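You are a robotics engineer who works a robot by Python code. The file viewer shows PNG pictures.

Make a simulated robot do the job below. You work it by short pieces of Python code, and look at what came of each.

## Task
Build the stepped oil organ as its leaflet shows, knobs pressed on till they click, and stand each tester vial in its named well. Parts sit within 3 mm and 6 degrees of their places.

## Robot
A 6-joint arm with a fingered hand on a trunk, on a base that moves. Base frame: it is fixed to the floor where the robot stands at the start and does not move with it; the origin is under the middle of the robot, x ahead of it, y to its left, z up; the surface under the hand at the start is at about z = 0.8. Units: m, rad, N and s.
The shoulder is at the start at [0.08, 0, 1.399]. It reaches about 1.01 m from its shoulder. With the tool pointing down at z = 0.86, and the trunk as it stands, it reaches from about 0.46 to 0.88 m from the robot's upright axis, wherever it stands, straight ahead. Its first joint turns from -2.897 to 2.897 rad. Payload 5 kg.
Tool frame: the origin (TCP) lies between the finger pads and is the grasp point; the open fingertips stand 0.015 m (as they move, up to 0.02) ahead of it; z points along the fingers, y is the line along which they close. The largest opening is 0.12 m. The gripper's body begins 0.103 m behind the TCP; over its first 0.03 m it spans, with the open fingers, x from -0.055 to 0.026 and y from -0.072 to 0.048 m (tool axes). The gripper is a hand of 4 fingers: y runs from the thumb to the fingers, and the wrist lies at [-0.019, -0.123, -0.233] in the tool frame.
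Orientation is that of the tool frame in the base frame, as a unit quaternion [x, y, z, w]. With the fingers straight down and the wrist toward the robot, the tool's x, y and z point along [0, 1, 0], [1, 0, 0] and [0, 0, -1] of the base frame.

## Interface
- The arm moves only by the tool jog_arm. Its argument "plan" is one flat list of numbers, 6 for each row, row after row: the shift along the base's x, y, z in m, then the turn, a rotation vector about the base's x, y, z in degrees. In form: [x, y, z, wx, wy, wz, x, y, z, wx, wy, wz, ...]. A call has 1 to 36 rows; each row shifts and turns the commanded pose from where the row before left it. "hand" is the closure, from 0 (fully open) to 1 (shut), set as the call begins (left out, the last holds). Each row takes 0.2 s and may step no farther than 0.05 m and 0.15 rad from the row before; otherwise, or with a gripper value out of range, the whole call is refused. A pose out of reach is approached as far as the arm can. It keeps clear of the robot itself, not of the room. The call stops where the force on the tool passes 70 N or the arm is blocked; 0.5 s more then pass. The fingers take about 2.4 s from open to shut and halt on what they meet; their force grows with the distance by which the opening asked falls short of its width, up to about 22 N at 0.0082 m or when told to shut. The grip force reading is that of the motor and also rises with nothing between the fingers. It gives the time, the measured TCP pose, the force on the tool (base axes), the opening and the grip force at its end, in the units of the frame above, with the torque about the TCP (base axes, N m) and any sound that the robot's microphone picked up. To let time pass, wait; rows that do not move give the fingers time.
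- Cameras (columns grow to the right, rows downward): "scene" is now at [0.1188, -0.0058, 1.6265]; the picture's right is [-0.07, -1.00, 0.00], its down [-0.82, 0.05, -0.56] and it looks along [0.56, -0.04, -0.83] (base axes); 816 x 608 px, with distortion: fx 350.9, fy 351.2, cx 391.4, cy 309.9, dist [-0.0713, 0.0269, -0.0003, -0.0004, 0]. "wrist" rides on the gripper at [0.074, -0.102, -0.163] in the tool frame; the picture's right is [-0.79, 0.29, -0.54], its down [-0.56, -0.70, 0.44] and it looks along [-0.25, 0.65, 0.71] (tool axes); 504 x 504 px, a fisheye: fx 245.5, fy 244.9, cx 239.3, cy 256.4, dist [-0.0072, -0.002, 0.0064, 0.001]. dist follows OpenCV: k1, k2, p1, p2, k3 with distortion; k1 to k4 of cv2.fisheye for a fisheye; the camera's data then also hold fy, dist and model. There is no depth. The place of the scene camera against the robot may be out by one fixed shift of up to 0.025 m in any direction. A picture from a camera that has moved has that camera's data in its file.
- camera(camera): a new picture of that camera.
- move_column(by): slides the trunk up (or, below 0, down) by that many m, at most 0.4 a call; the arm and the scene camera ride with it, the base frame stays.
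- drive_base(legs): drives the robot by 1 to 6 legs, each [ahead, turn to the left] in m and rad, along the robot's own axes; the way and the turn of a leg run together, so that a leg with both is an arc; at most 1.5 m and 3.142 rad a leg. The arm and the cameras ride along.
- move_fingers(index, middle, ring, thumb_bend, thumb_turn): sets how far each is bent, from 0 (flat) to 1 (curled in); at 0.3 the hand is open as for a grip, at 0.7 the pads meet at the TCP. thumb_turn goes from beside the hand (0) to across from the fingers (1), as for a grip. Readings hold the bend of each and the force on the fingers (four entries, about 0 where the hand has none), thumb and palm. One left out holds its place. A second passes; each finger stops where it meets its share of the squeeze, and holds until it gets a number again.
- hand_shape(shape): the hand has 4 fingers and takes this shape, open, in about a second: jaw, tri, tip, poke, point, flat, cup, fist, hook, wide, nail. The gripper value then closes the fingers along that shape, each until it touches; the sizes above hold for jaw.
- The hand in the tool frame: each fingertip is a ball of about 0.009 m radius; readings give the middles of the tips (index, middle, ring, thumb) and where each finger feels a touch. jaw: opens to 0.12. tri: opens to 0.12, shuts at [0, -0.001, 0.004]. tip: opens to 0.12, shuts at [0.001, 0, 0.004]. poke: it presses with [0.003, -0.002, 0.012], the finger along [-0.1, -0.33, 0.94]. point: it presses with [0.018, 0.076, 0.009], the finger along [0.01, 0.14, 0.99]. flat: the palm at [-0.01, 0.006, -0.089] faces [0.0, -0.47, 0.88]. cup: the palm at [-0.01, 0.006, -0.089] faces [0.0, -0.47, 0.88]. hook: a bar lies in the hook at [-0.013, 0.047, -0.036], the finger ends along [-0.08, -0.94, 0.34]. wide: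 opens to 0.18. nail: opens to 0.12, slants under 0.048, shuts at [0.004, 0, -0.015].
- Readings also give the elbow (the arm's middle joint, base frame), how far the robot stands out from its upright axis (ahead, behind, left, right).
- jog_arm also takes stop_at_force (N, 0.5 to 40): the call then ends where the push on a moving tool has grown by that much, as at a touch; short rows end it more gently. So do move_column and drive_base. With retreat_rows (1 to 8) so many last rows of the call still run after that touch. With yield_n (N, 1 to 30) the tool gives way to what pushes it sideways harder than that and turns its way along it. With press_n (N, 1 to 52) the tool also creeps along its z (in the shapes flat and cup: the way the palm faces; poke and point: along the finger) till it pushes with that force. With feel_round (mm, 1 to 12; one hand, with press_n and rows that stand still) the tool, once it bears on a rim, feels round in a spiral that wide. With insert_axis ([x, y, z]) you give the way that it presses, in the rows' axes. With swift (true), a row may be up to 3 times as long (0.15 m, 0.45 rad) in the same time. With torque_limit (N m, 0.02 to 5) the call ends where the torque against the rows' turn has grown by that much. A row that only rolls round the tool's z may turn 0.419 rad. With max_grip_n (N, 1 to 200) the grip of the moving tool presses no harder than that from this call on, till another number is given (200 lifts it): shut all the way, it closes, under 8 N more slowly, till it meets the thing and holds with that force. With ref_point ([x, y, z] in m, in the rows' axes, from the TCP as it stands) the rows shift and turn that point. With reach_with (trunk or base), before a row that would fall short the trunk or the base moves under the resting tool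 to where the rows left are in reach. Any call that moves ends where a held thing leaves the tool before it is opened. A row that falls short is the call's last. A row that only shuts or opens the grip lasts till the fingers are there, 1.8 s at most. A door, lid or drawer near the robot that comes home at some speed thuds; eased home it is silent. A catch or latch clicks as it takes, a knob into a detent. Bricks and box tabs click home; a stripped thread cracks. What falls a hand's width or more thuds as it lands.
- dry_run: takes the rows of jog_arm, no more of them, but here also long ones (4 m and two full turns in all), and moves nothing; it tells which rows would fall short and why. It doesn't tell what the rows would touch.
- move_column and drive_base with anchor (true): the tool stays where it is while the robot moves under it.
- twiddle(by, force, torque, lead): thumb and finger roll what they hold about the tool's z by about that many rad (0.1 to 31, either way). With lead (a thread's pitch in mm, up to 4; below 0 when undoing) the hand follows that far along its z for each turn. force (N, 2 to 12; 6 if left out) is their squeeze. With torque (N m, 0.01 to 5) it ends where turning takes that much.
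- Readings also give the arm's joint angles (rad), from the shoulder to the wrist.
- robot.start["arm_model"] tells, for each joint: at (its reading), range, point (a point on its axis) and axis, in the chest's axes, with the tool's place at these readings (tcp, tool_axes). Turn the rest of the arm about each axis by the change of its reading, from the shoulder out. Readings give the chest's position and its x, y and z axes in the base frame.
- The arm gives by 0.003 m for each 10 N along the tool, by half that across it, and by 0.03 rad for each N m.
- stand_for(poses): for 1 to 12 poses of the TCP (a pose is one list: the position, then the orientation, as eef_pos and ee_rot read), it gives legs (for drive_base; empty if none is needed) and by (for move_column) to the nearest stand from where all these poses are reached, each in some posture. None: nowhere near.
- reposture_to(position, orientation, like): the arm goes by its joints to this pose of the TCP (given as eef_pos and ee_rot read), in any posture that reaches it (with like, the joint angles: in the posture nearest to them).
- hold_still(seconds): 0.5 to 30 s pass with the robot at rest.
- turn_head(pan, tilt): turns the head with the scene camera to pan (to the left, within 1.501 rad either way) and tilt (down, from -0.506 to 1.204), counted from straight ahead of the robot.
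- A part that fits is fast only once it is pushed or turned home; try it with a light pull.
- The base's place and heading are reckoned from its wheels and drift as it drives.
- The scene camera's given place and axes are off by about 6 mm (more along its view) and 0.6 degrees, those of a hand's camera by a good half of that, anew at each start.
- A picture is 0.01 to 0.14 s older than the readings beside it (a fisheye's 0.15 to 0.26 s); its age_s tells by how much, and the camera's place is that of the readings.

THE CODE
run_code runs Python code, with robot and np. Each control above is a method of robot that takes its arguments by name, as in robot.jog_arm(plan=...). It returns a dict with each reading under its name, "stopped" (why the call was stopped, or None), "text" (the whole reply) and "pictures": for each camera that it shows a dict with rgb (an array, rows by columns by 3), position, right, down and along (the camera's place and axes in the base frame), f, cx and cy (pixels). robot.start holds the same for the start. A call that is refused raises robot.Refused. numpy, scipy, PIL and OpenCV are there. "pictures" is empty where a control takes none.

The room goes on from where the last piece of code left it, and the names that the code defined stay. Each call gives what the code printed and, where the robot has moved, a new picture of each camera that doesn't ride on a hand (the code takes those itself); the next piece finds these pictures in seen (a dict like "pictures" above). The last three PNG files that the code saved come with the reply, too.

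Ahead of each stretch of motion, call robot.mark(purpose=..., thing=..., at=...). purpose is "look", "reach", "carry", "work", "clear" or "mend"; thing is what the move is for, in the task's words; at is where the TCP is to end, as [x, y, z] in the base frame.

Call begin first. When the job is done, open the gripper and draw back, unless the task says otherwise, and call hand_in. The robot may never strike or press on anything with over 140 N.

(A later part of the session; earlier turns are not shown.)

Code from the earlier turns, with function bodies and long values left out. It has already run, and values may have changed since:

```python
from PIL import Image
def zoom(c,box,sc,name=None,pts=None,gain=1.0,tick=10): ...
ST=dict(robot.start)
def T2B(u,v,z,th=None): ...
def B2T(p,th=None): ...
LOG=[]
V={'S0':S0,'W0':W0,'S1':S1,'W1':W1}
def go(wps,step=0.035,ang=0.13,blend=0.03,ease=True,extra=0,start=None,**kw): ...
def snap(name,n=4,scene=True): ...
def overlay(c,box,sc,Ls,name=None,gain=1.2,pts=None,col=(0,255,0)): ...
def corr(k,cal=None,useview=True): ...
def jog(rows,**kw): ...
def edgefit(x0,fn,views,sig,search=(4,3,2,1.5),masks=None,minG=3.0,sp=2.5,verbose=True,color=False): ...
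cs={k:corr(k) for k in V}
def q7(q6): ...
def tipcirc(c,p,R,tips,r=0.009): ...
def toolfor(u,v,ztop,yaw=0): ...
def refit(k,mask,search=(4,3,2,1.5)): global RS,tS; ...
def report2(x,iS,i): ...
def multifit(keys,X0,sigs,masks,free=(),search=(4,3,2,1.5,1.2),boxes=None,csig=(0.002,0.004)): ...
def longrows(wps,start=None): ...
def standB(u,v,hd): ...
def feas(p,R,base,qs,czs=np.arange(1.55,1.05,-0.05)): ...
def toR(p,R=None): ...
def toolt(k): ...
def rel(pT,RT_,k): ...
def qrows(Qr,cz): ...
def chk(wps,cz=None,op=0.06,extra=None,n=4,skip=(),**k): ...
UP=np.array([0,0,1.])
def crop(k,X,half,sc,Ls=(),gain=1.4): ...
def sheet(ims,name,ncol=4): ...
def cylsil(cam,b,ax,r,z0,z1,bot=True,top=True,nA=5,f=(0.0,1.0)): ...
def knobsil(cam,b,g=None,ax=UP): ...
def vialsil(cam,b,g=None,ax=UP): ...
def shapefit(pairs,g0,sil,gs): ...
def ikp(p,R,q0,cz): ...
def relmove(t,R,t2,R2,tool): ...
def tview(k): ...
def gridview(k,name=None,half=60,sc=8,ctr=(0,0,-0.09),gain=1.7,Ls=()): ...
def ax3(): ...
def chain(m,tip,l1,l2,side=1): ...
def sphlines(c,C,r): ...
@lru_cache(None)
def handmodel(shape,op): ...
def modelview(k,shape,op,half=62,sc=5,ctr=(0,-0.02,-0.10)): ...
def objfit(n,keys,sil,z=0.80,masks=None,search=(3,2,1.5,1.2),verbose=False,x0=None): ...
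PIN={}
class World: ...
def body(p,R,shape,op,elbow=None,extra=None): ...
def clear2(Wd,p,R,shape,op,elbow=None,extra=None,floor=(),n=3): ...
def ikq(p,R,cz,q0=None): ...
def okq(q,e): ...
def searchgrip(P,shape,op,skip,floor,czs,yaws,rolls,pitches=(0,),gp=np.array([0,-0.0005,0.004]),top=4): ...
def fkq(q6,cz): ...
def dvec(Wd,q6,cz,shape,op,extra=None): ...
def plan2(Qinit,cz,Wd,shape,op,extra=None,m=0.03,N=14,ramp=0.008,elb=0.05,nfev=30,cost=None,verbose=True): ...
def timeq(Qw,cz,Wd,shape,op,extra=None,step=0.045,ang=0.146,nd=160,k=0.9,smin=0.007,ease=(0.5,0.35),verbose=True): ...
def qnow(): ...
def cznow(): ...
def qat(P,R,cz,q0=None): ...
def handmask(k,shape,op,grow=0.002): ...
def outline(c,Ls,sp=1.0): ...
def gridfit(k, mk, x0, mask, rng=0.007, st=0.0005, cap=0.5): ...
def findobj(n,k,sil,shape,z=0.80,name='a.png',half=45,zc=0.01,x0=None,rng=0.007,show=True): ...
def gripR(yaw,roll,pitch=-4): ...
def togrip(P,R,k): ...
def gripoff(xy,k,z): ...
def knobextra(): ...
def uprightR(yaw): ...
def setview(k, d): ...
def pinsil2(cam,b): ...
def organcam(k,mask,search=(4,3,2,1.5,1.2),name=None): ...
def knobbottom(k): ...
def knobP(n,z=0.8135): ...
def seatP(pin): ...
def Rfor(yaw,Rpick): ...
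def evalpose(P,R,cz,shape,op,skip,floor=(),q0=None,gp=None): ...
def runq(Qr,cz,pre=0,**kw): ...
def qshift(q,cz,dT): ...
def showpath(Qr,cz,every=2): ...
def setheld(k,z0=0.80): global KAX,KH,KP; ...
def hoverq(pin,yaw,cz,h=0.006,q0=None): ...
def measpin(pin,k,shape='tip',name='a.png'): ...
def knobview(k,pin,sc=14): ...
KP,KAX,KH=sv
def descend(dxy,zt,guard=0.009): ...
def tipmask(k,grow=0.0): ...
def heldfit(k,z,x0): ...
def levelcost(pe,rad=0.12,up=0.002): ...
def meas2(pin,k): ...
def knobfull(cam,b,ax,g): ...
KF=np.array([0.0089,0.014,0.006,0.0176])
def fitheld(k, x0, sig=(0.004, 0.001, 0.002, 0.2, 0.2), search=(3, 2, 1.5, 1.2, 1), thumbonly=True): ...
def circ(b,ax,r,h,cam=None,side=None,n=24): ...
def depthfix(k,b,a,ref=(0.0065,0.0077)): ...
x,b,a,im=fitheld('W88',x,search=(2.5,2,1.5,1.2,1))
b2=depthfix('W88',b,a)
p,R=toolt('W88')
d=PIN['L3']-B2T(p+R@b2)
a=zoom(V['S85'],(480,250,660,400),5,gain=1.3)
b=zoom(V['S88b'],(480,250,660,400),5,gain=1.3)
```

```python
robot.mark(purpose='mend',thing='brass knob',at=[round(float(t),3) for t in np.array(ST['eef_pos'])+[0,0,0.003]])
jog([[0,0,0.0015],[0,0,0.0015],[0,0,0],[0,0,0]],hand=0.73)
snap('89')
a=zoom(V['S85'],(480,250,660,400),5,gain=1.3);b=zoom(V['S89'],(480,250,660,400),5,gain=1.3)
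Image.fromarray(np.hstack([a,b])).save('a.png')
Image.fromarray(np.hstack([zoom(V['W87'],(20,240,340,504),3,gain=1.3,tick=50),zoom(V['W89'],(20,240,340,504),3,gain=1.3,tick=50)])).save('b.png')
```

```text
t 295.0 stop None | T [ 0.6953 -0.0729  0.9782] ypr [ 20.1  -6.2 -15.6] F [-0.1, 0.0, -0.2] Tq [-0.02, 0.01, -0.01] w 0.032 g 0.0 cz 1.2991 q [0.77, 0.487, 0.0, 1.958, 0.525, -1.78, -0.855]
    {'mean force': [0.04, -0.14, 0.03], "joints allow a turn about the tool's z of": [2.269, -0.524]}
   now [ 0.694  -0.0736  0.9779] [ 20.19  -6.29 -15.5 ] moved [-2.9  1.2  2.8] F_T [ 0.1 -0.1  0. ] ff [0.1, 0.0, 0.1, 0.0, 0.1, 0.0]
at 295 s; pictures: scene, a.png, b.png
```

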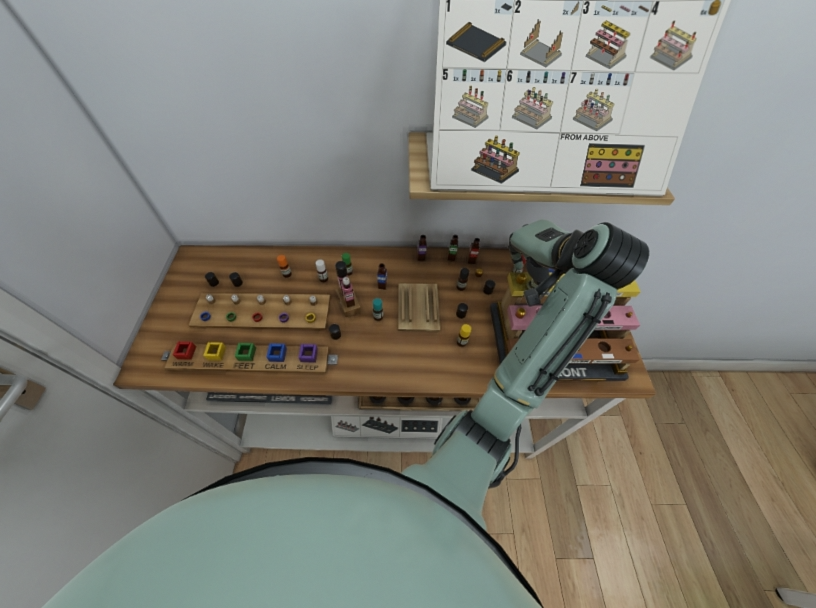

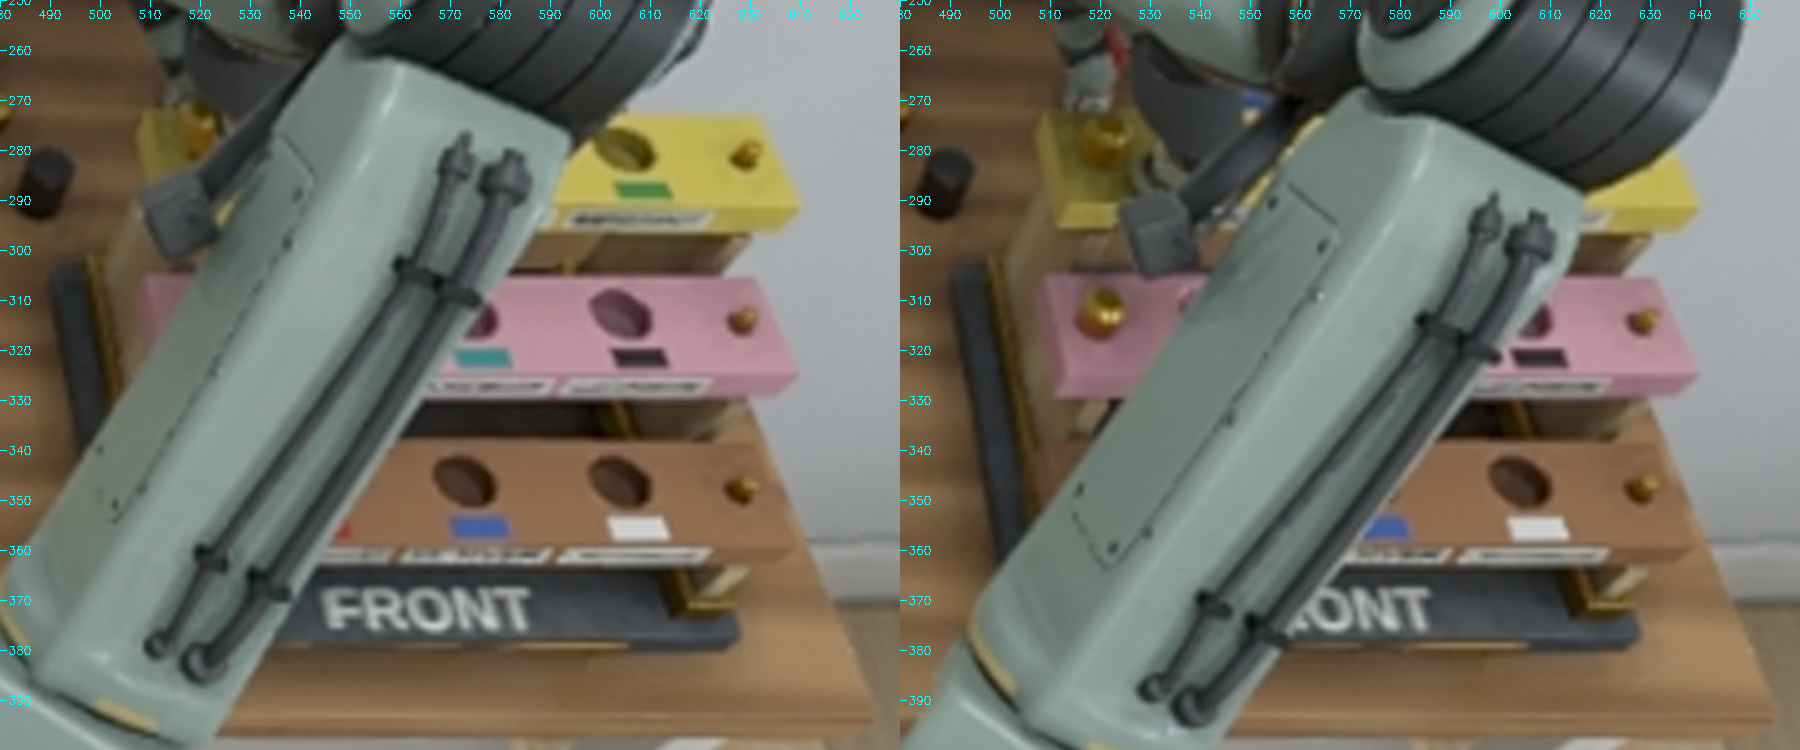

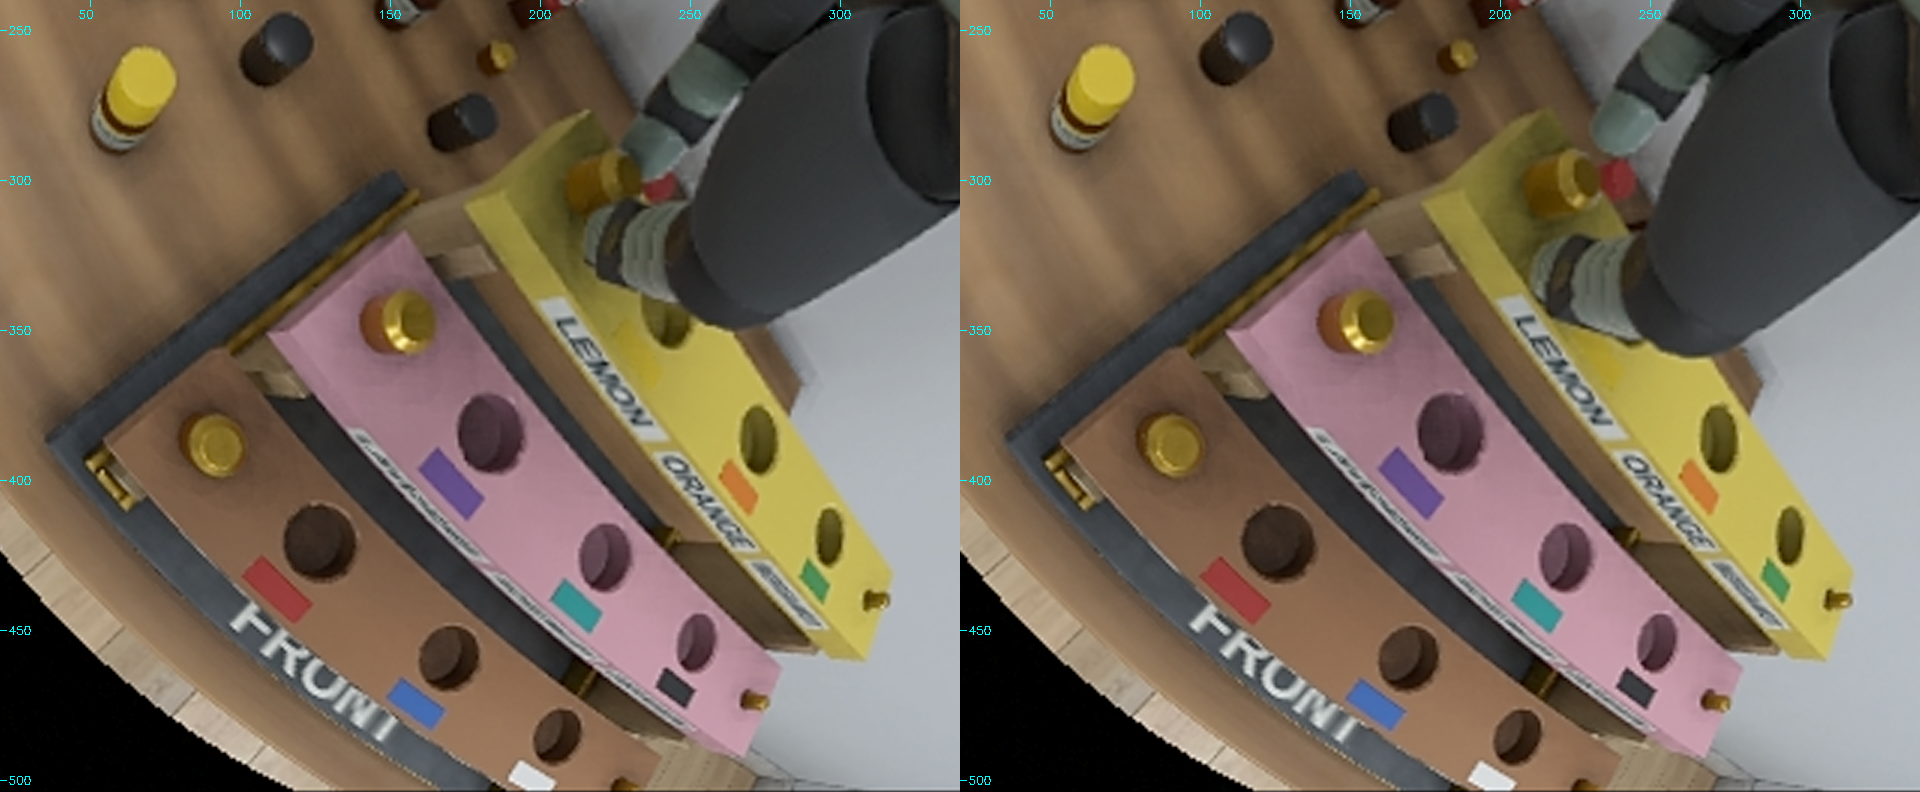

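```python
def seatfit(k,pin,z0=0.001,free=True,mask=None,search=(2,1.5,1.2,1)):
    c=cs[k];P=PIN[pin]-[0,0,0.009]
    x=edgefit(np.array([0,0,z0]),lambda x,kk:knobfull(c['position'],T2B(*(P+x)),UP,KF),{k:c},[0.0006,0.0006,0.004] if free else [1e-5,1e-5,0.004],search=search,sp=1.0,masks=None if mask is None else {k:mask},verbose=False)
    b=T2B(*(P+x));print(k,pin,'knob offset mm',(x*1000).round(1));return x,crop(k,b+[0,0,0.008],20,10,knobfull(c['position'],b,UP,KF),gain=1.6)
cs['W89']=corr('W89');m=handmask('W89','tip',0.032);m[283:315,203:240]=True;A=organcam('W89',m)
ims=[]
for k in ('W87','W89'):
    for pin in ('L1','L2','L3'):
        x_,im=seatfit(k,pin,0.002 if pin=='L3' else 0.0005,mask=tipmask(k));ims.append(im)
sheet(ims,'a.png',3)
Image.fromarray(overlay(cs['W89'],(20,240,340,504),4,A,gain=1.3)).save('b.png')
```

```text
edgefit n 1224 med 0.3 inl 0.85
W89 cam shift [1.7 0.9 1.6] [0.17 0.33 0.02]
W87 L1 knob offset mm [0.1 0.3 0.9]
W87 L2 knob offset mm [-0.4 -0.1  0.6]
W87 L3 knob offset mm [0.1 0.1 2.5]
W89 L1 knob offset mm [-0.1  0.1  0.2]
W89 L2 knob offset mm [-0.7 -0.1  0.3]
W89 L3 knob offset mm [-0.1 -0.4  1.2]
at 295 s; pictures: a.png, b.png
```

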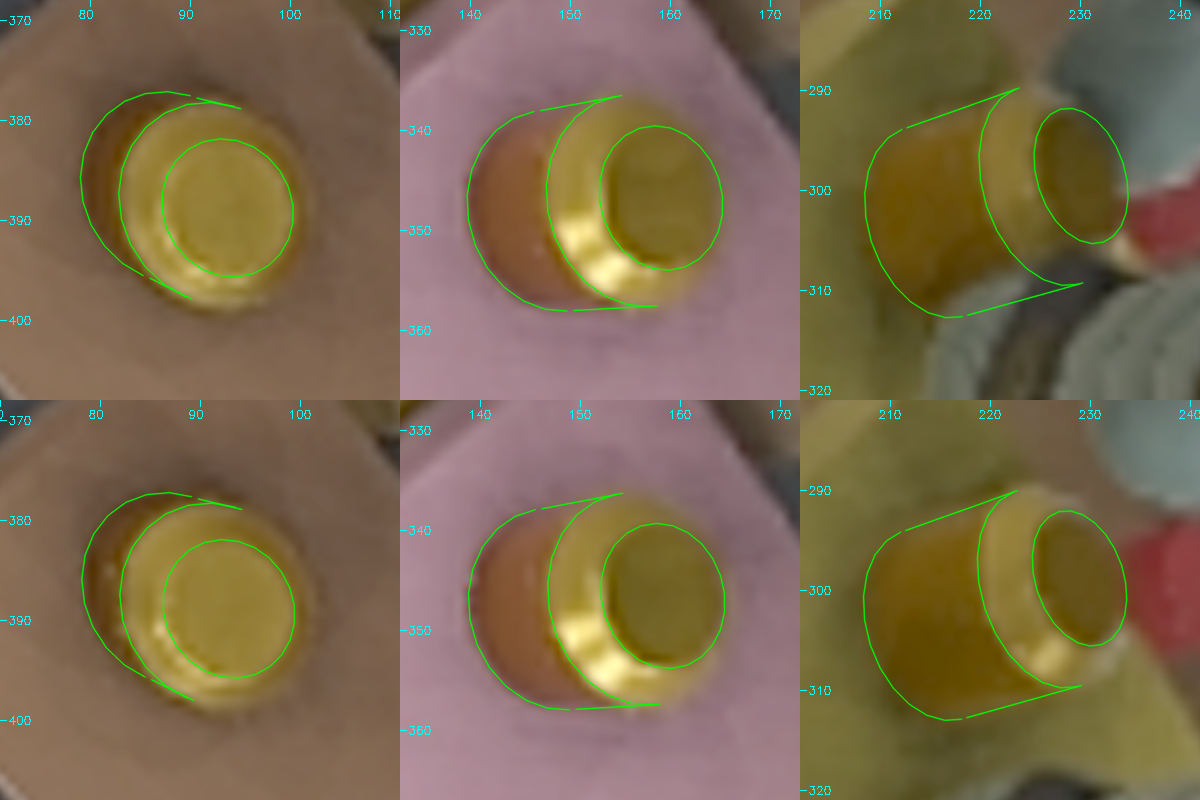

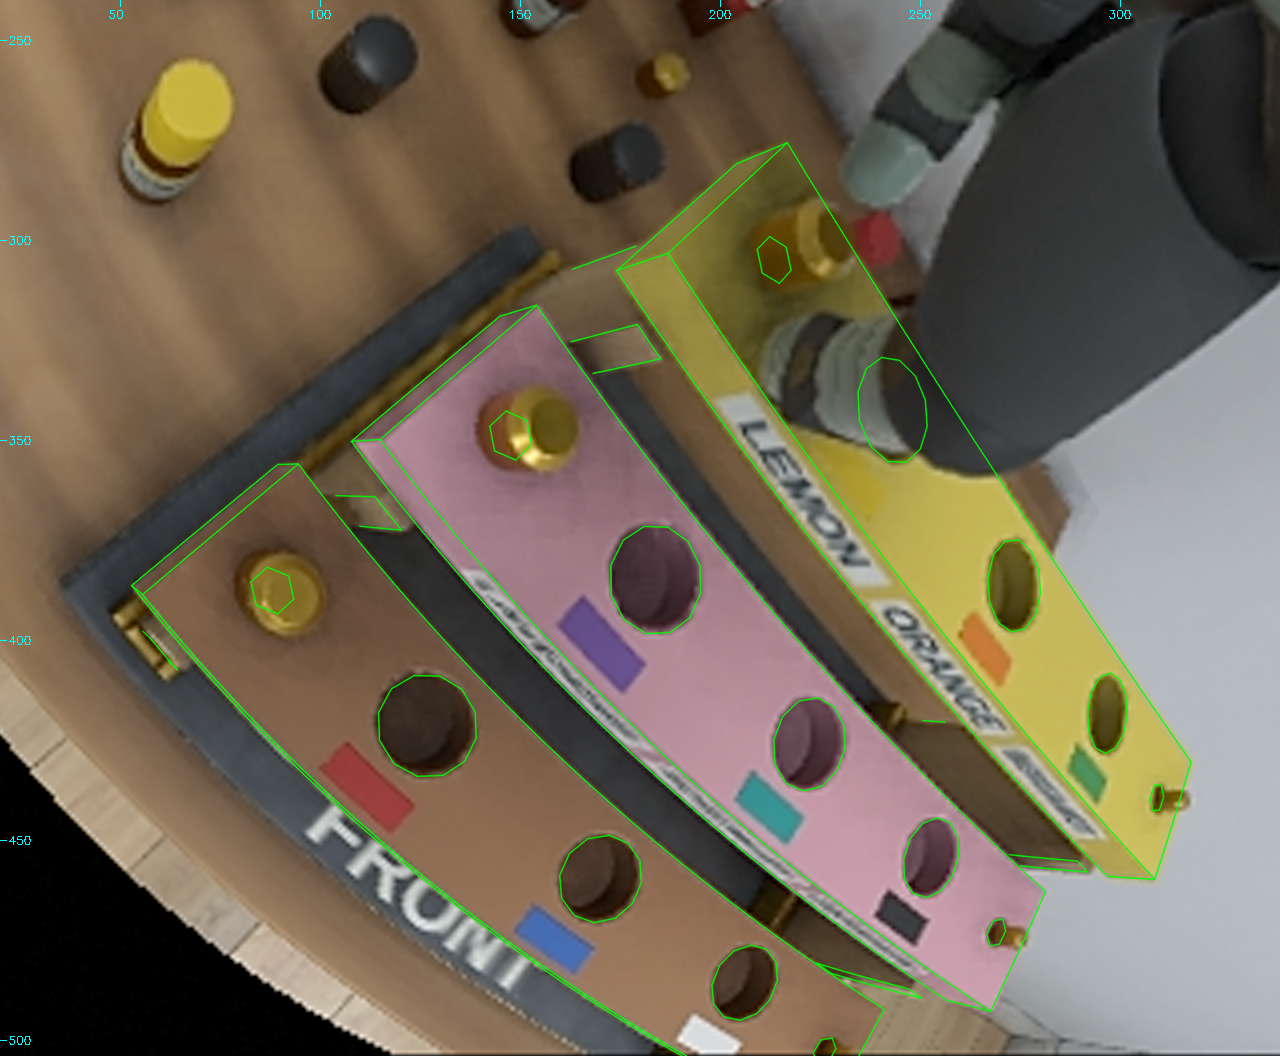

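```python
Pk=T2B(PIN['L3'][0],PIN['L3'][1]-0.0002,0.957+0.0138);Rn=gripR(20,-6,-2)
print(evalpose(Pk,Rn,cznow(),'tip',0.032,('pinL3',),('shY',),q0=q7(qnow())))
pt,Rt=togrip(Pk,Rn,'W89')
robot.mark(purpose='mend',thing='brass knob',at=[round(float(t),3) for t in pt])
go([(pt,Rt)],step=0.004,ang=0.07)
def onpin(k,pin,name='a.png'):
    cs[k]=corr(k);op=round(V[k]['st']['gripper_width'],3);m=handmask(k,'tip',op);m[285:322,205:245]=True;organcam(k,m)
    x_,im=seatfit(k,pin,0.0008,mask=tipmask(k));p,R=toolt(k)
    ft=np.array(V[k]['st']['fingertips'])
    P=PIN[pin]-[0,0,0.009]+x_;d=gripoff(P[:2],k,PIN[pin][2]-0.009+0.0135)
    Image.fromarray(crop(k,T2B(*P)+[0,0,0.008],45,8,knobfull(cs[k]['position'],T2B(*P),UP,KF)+tipcirc(cs[k],p,R,ft[::3]),gain=1.5)).save(name);return d
snap('90',scene=False);d=onpin('W90','L3');print(ST['fingertips'])
```

```text
(np.float64(0.02353373091612837), 'chL3 24(0) wshelf 27(40) shY 35(3)', array([ 0.7724,  0.5671,  0.    ,  1.8467,  0.559 , -1.8957, -0.7548]))
t 296.3 stop None | T [ 0.6917 -0.0666  0.9766] ypr [20.6 -2.1 -5.7] F [0.2, 0.1, -0.6] Tq [-0.02, -0.02, 0.01] w 0.0319 g 0.1 cz 1.2991 q [0.773, 0.567, 0.0, 1.847, 0.565, -1.899, -0.756]
    {"joints allow a turn about the tool's z of": [1.92, -0.349]}
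   now [ 0.6933 -0.0676  0.9768] [20.67 -2.05 -5.84] err mm [1.9 0.5 1. ] rows 4
edgefit n 1131 med 0.28 inl 0.77
W90 cam shift [3.1 1.5 1.5] [-0.09  0.29  0.09]
W90 L3 knob offset mm [ 0.  -0.4  1.4]
offset table mm [-0.3 -0.6 -0.9] tool [-0.4 -0.5  0.9] eef z 0.9766
[[0.0007, 0.0242, 0.0051], [-0.0119, -0.0043, -0.0548], [-0.0334, -0.0089, -0.0647], [-0.0004, -0.0263, 0.0029]]
at 296 s; pictures: scene, a.png
```

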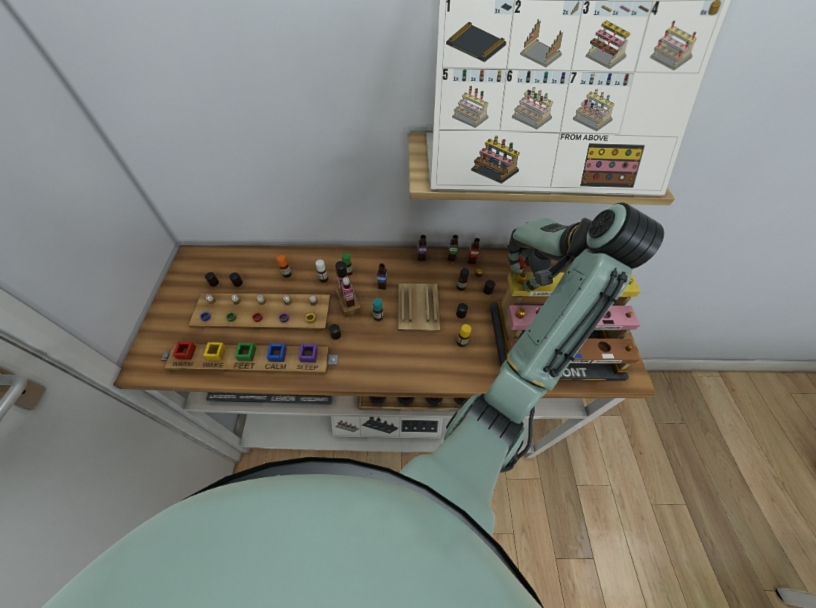

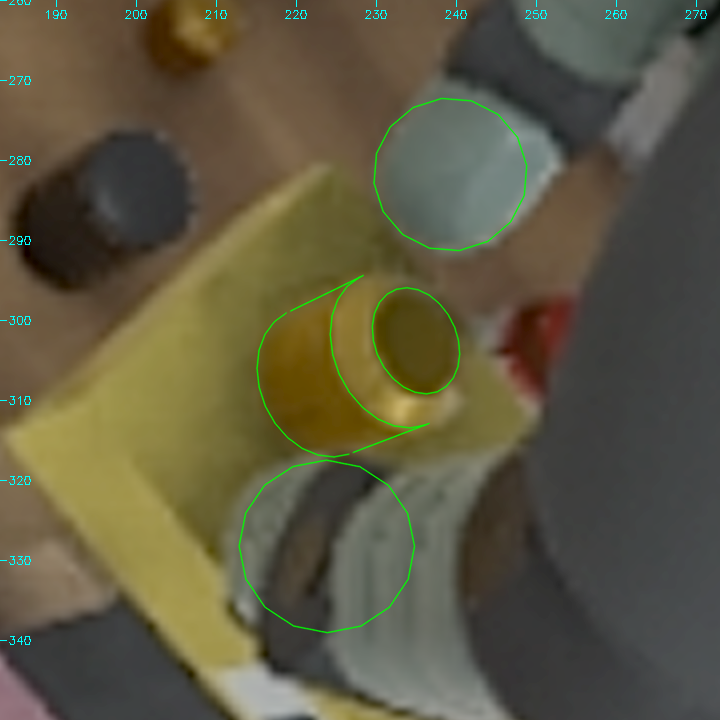

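```python
robot.mark(purpose='work',thing='brass knob',at=[round(float(t),3) for t in np.array(ST['eef_pos'])+[0,0,-0.003]])
def pinchpress(dz=-0.001,dxy=(0,0)):
    r=jog([[dxy[0],dxy[1],dz],[0,0,0],[0,0,0],[0,0,0]],hand=1.0,max_grip_n=12)
    F=np.array(r.get('mean force',r['ft_force']));t=r.get('touch');print(r['fingertips'][::3])
    if np.hypot(F[0],F[1])<2.0 and t and t[0] and t[3] and r['finger forces'][0]>7:
        return jog([[0,0,-0.001]]*7,stop_at_force=7)
    print('not pressing')
r=pinchpress()
```

```text
t 297.5 stop None | T [ 0.6926 -0.0682  0.9746] ypr [20.7 -2.1 -5.7] F [-0.8, 0.1, 0.4] Tq [0.04, 0.0, -0.01] w 0.0149 g 11.5 cz 1.2991 q [0.773, 0.565, 0.0, 1.847, 0.565, -1.895, -0.757]
    {'mean force': [0.25, -0.08, -0.08], 'touch': [[0.0013, 0.0067, 0.005], None, None, [0.0013, -0.0107, 0.0039]], "joints allow a turn about the tool's z of": [1.92, -0.349]}
   now [ 0.6916 -0.0677  0.9762] [20.59 -2.12 -5.85] moved [-1.7 -0.1 -0.7] F_T [ 0.3 -0.  -0.1] ff [5.1, 0.1, 0.0, 0.0, 4.9, 0.1]
[[0.0017, 0.0139, 0.0053], [0.0004, -0.0185, 0.0037]]
not pressing
at 297 s; pictures: scene
```

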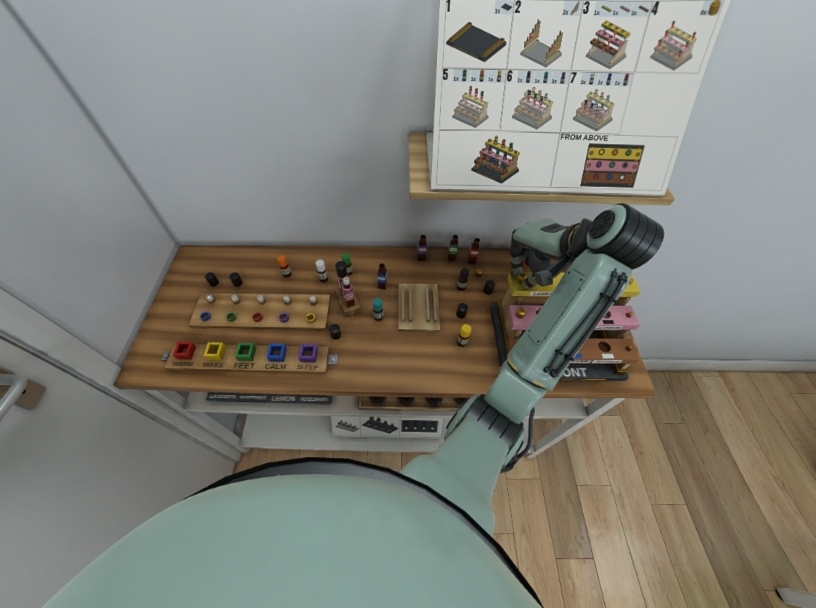

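```python
r=jog([[0,0,-0.001]]*7,stop_at_force=7)
```

```text
t 299.2 stop stopped in row 6: the force on the tool changed by as much as was asked; the commanded pose now lies on the row's line, as far along as the tool got | T [ 0.6914 -0.0665  0.9748] ypr [20.7 -2.1 -5.7] F [-0.1, -0.4, 1.2] Tq [-0.05, -0.02, -0.02] w 0.0153 g 12.1 cz 1.299 q [0.773, 0.564, 0.0, 1.845, 0.564, -1.894, -0.759]
    {'touch': [[0.001, 0.0067, 0.004], None, None, [0.0017, -0.0107, 0.0027]], "joints allow a turn about the tool's z of": [1.92, -0.349], 'stopped in row 6': "the force on the tool changed by as much as was asked; the commanded pose now lies on the row's line, as far along as the tool got"}
   now [ 0.6921 -0.0675  0.9747] [20.59 -2.15 -5.96] moved [ 0.5  0.1 -1.5] F_T [-0.  -0.4  1.2] ff [11.2, 0.0, 0.0, 0.0, 11.6, 0.1]
at 299 s; pictures: scene
```

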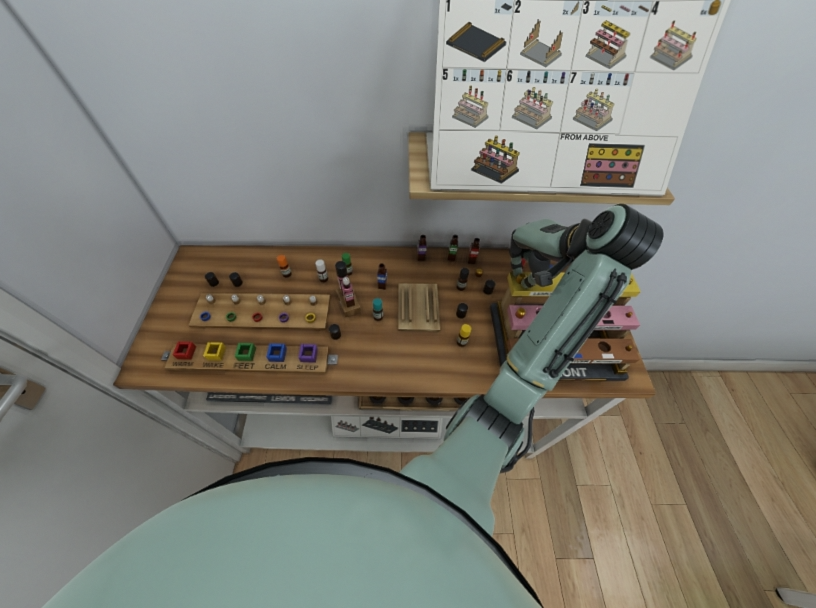

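```python
snap('91',scene=False);d=onpin('W91','L3',name='b.png')
r=jog([[0,0,-0.0015]]*6,stop_at_force=12,max_grip_n=16)
snap('92',scene=False);d=onpin('W92','L3');print(ST['fingertips'])
```

```text
edgefit n 1154 med 0.28 inl 0.78
W91 cam shift [1.1 2.1 1.2] [-0.14  0.06 -0.03]
W91 L3 knob offset mm [-0.2 -0.1  1.4]
offset table mm [-0.8 -0.   1.5] tool [ 0.1 -0.7 -1.5] eef z 0.9748
t 300.9 stop stopped in row 5: the force on the tool changed by as much as was asked; the commanded pose now lies on the row's line, as far along as the tool got | T [ 0.6918 -0.066   0.9745] ypr [20.8 -2.  -6. ] F [0.8, -0.8, 2.1] Tq [0.02, 0.05, 0.04] w 0.0148 g 16.1 cz 1.299 q [0.771, 0.564, 0.0, 1.843, 0.562, -1.894, -0.759]
    {'touch': [[0.0014, 0.0071, 0.0031], None, None, [0.0013, -0.0119, 0.0042]], "joints allow a turn about the tool's z of": [1.92, -0.349], 'stopped in row 5': "the force on the tool changed by as much as was asked; the commanded pose now lies on the row's line, as far along as the tool got"}
   now [ 0.6926 -0.0682  0.9742] [20.56 -2.09 -5.87] moved [ 0.5 -0.7 -0.5] F_T [ 0.9 -0.6  2.1] ff [14.9, 0.1, 0.0, 0.0, 16.6, 0.0]
edgefit n 1150 med 0.29 inl 0.77
W92 cam shift [1.6 1.1 0.9] [-0.06  0.08 -0.07]
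W92 L3 knob offset mm [ 0.1 -0.   1.4]
offset table mm [-0.6 -0.2  1.7] tool [-0.2 -0.6 -1.7] eef z 0.9745
[[0.0021, 0.013, 0.0057], [-0.0107, -0.0025, -0.0706], [-0.0332, -0.0054, -0.0787], [0.0007, -0.0166, 0.0032]]
at 301 s; pictures: scene, b.png, a.png
```

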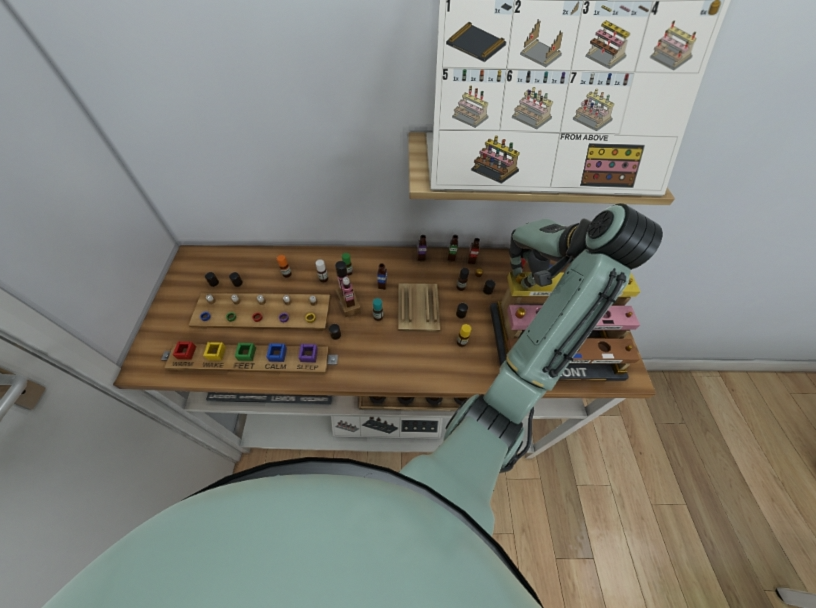

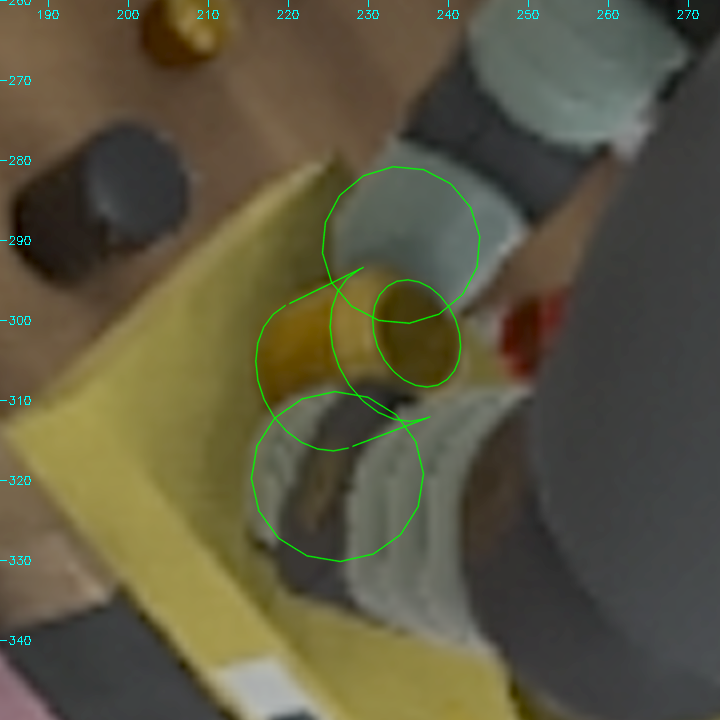

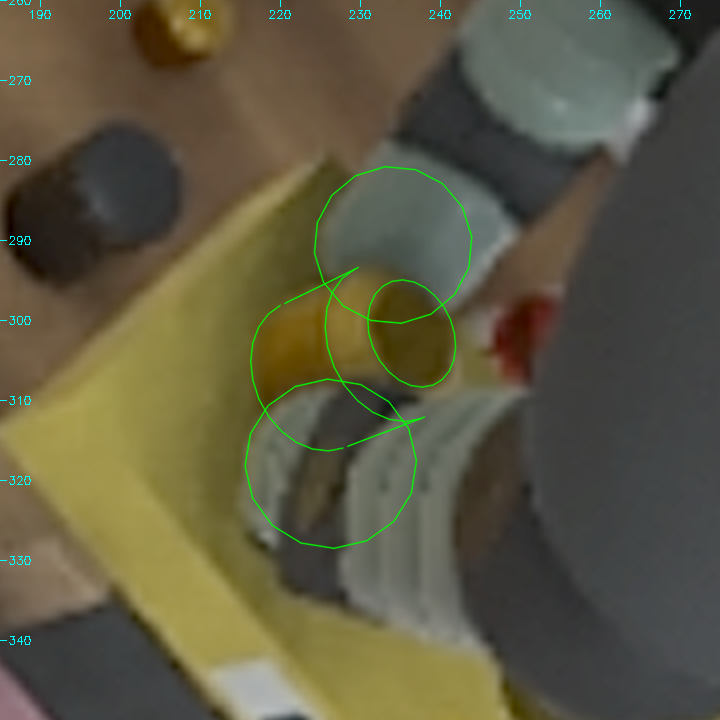

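```python
r=jog([[0,0,0.001]]*4+[[0,0,0.0015]]*3,stop_at_force=5.5,max_grip_n=12)
snap('93',scene=False);d=onpin('W93','L3');print(ST['fingertips'])
```

```text
t 302.6 stop None | T [ 0.6934 -0.0678  0.9818] ypr [20.7 -2.2 -5.8] F [0.5, 0.3, -0.7] Tq [-0.03, -0.02, -0.01] w 0.0143 g 12.0 cz 1.2991 q [0.773, 0.576, 0.0, 1.85, 0.567, -1.908, -0.749]
    {'touch': [[0.002, 0.0071, 0.0044], None, None, [0.0009, -0.0109, 0.0031]], "joints allow a turn about the tool's z of": [1.92, -0.175]}
   now [ 0.6924 -0.0669  0.9829] [20.65 -2.15 -5.85] moved [-0.2  1.3  8.8] F_T [ 0.4  0.4 -0.7] ff [11.7, 0.1, 0.0, 0.0, 11.7, 0.1]
edgefit n 1149 med 0.29 inl 0.79
W93 cam shift [2.3 2.1 3.3] [-0.07  0.32  0.01]
W93 L3 knob offset mm [-0.1  0.2 -1.6]
offset table mm [-0.5 -0.2 -5.2] tool [ 0.5 -0.8  5.2] eef z 0.9818
[[0.0021, 0.013, 0.0057], [-0.0107, -0.0025, -0.0706], [-0.0332, -0.0054, -0.0787], [0.0008, -0.0186, 0.0029]]
at 303 s; pictures: scene, a.png
```

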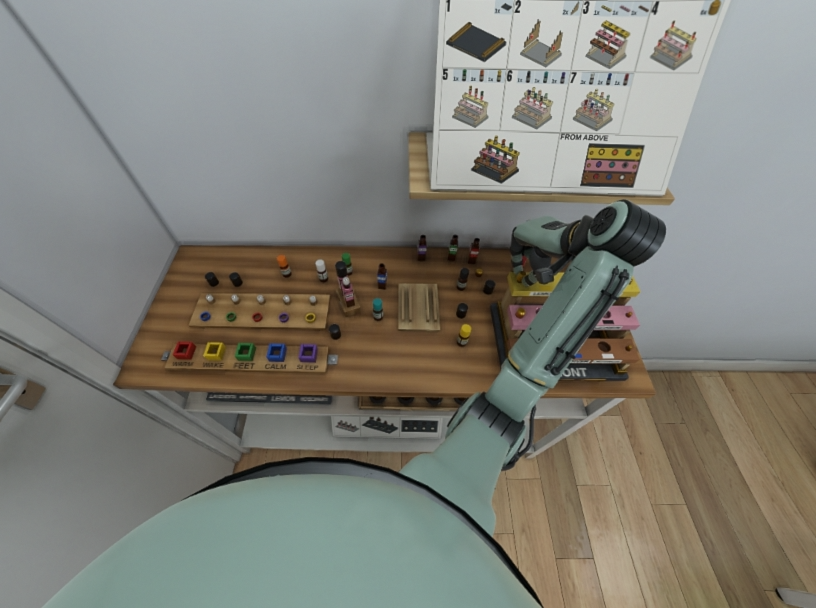

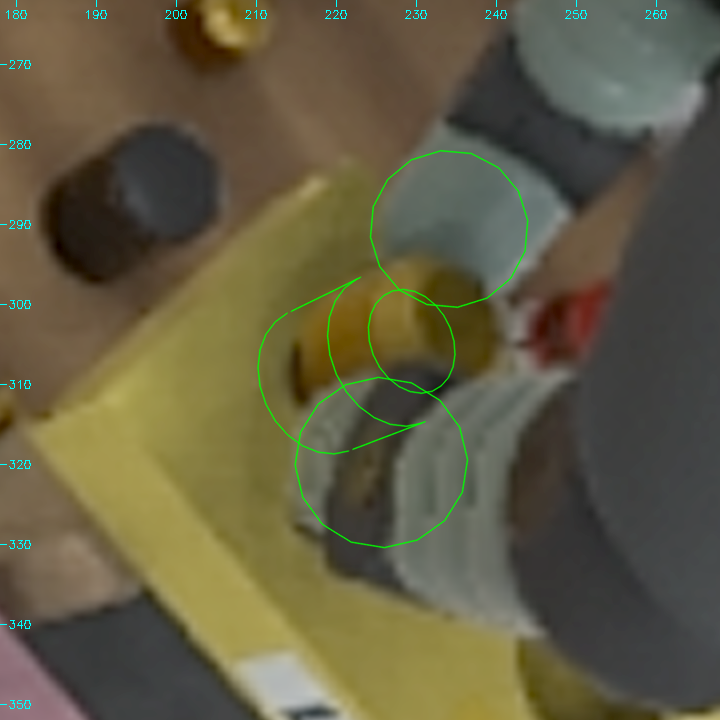

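```python
r=jog([[0,0,-0.002]]*8,stop_at_force=6,max_grip_n=16)
snap('94',scene=False);d=onpin('W94','L3');print(ST['fingertips'])
```

```text
t 304.5 stop stopped in row 7: the force on the tool changed by as much as was asked; the commanded pose now lies on the row's line, as far along as the tool got | T [ 0.6925 -0.0678  0.9744] ypr [20.7 -2.2 -5.8] F [0.4, -0.4, 1.6] Tq [-0.01, 0.02, 0.0] w 0.0135 g 16.1 cz 1.299 q [0.773, 0.564, 0.0, 1.845, 0.564, -1.894, -0.759]
    {'touch': [[0.0019, 0.0074, 0.0044], None, None, [0.0019, -0.0112, 0.0039]], "joints allow a turn about the tool's z of": [1.92, -0.349], 'stopped in row 7': "the force on the tool changed by as much as was asked; the commanded pose now lies on the row's line, as far along as the tool got"}
   now [ 0.694  -0.0683  0.9745] [20.54 -2.12 -5.87] moved [ 1.6 -1.4 -8.4] F_T [ 0.5 -0.3  1.6] ff [14.7, 0.1, 0.0, 0.0, 15.4, 0.1]
edgefit n 1154 med 0.3 inl 0.78
W94 cam shift [3.2 1.3 0.8] [-0.07  0.13 -0.11]
W94 L3 knob offset mm [-0.   0.4  1.5]
offset table mm [-0.7  0.4  1.1] tool [ 0.5 -0.5 -1.2] eef z 0.9744
[[0.0031, 0.0129, 0.0052], [-0.0107, -0.0025, -0.0706], [-0.0332, -0.0054, -0.0787], [0.0016, -0.0168, 0.0023]]
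at 304 s; pictures: scene, a.png
```

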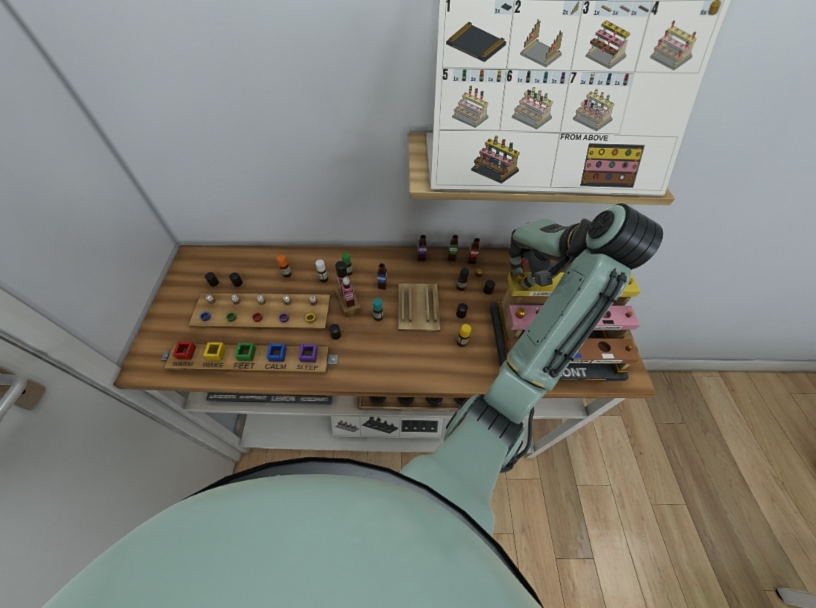

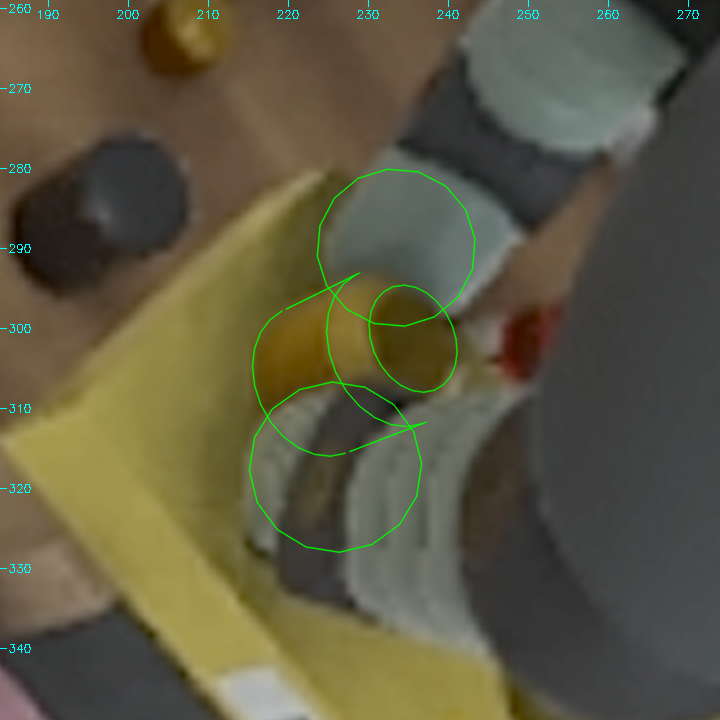

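```python
setheld('W94',0.9575)
p,R=toolt('W94');print(clear2(World(('pinL3',)),p+[0,0,0.017],R,'tip',0.015))
jog([[0,0,0.003],[0,0,0.005],[0,0,0.006],[0,0,0.003]],max_grip_n=8)
snap('95',scene=False);measpin('L3','W95',name='b.png')
x,b,a,im=fitheld('W95',np.r_[KP+KAX*(KF[1]-KH),0,0],search=(2.5,2,1.5,1.2,1));b2=depthfix('W95',b,a,ref=(0.0060,0.0072))
p,R=toolt('W95');d=PIN['L3']-B2T(p+R@b2);print('pin-knob',(d*1000).round(1),((PIN['L3']-B2T(p+R@b))*1000).round(1),ST.get('touch'),ST['fingertips'])
sheet([im,zoom(V['W95'],(200,285,240,325),14,gain=1.7)],'a.png',2)
```

```text
KP [ 0.0019 -0.0019  0.0042] KAX [-0.1015  0.0391 -0.9941] KH 0.011955492988591665 at [ 0.6917 -0.0718  0.9695]
(np.float64(0.012726766339582234), 'wshelf 13(37) shY 20(0) leaf 34(37)')
t 305.6 stop None | T [ 0.6922 -0.0671  0.9894] ypr [20.7 -2.2 -5.8] F [-1.0, -0.3, -0.4] Tq [-0.03, -0.01, 0.01] w 0.0133 g 8.8 cz 1.2991 q [0.773, 0.592, 0.0, 1.855, 0.572, -1.925, -0.738]
    {'touch': [[0.0021, 0.0084, 0.0038], None, None, [0.0023, -0.0103, 0.003]], "joints allow a turn about the tool's z of": [1.92, -0.175]}
   now [ 0.6929 -0.0687  0.9914] [20.63 -2.21 -5.91] moved [-1.1 -0.4 16.9] F_T [-0.9 -0.5 -0.4] ff [7.5, 0.0, 0.1, 0.1, 7.5, 0.0]
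edgefit n 1161 med 0.29 inl 0.78
W95 cam shift [2.2 1.7 1.4] [-0.19  0.15 -0.07]
pin - knob bottom mm [ 1.1 -0.4 -7.7] eef z 0.9894
edgefit n 46 med 0.12 inl 0.91
W95 x [ 0.0008 -0.0015  0.0015 -0.0067 -0.0218] axis(table) [-0.024 -0.004  1.   ] tilt 1.4 bottom [ 0.6925 -0.073   0.9745] tip dist [0.0156 0.0168] tip h [0.0104 0.0119]
s -0.0 gaps [0.0067 0.0079] ray(table) [-0.63  0.2   0.75]
pin-knob [ 0.2  0.2 -8.5] [ 0.2  0.2 -8.5] [[0.0021, 0.0084, 0.0038], None, None, [0.0023, -0.0103, 0.003]] [[0.0019, 0.014, 0.0053], [-0.0107, -0.0025, -0.0706], [-0.0332, -0.0054, -0.0787], [0.0016, -0.0183, 0.0032]]
at 306 s; pictures: scene, b.png, a.png
```

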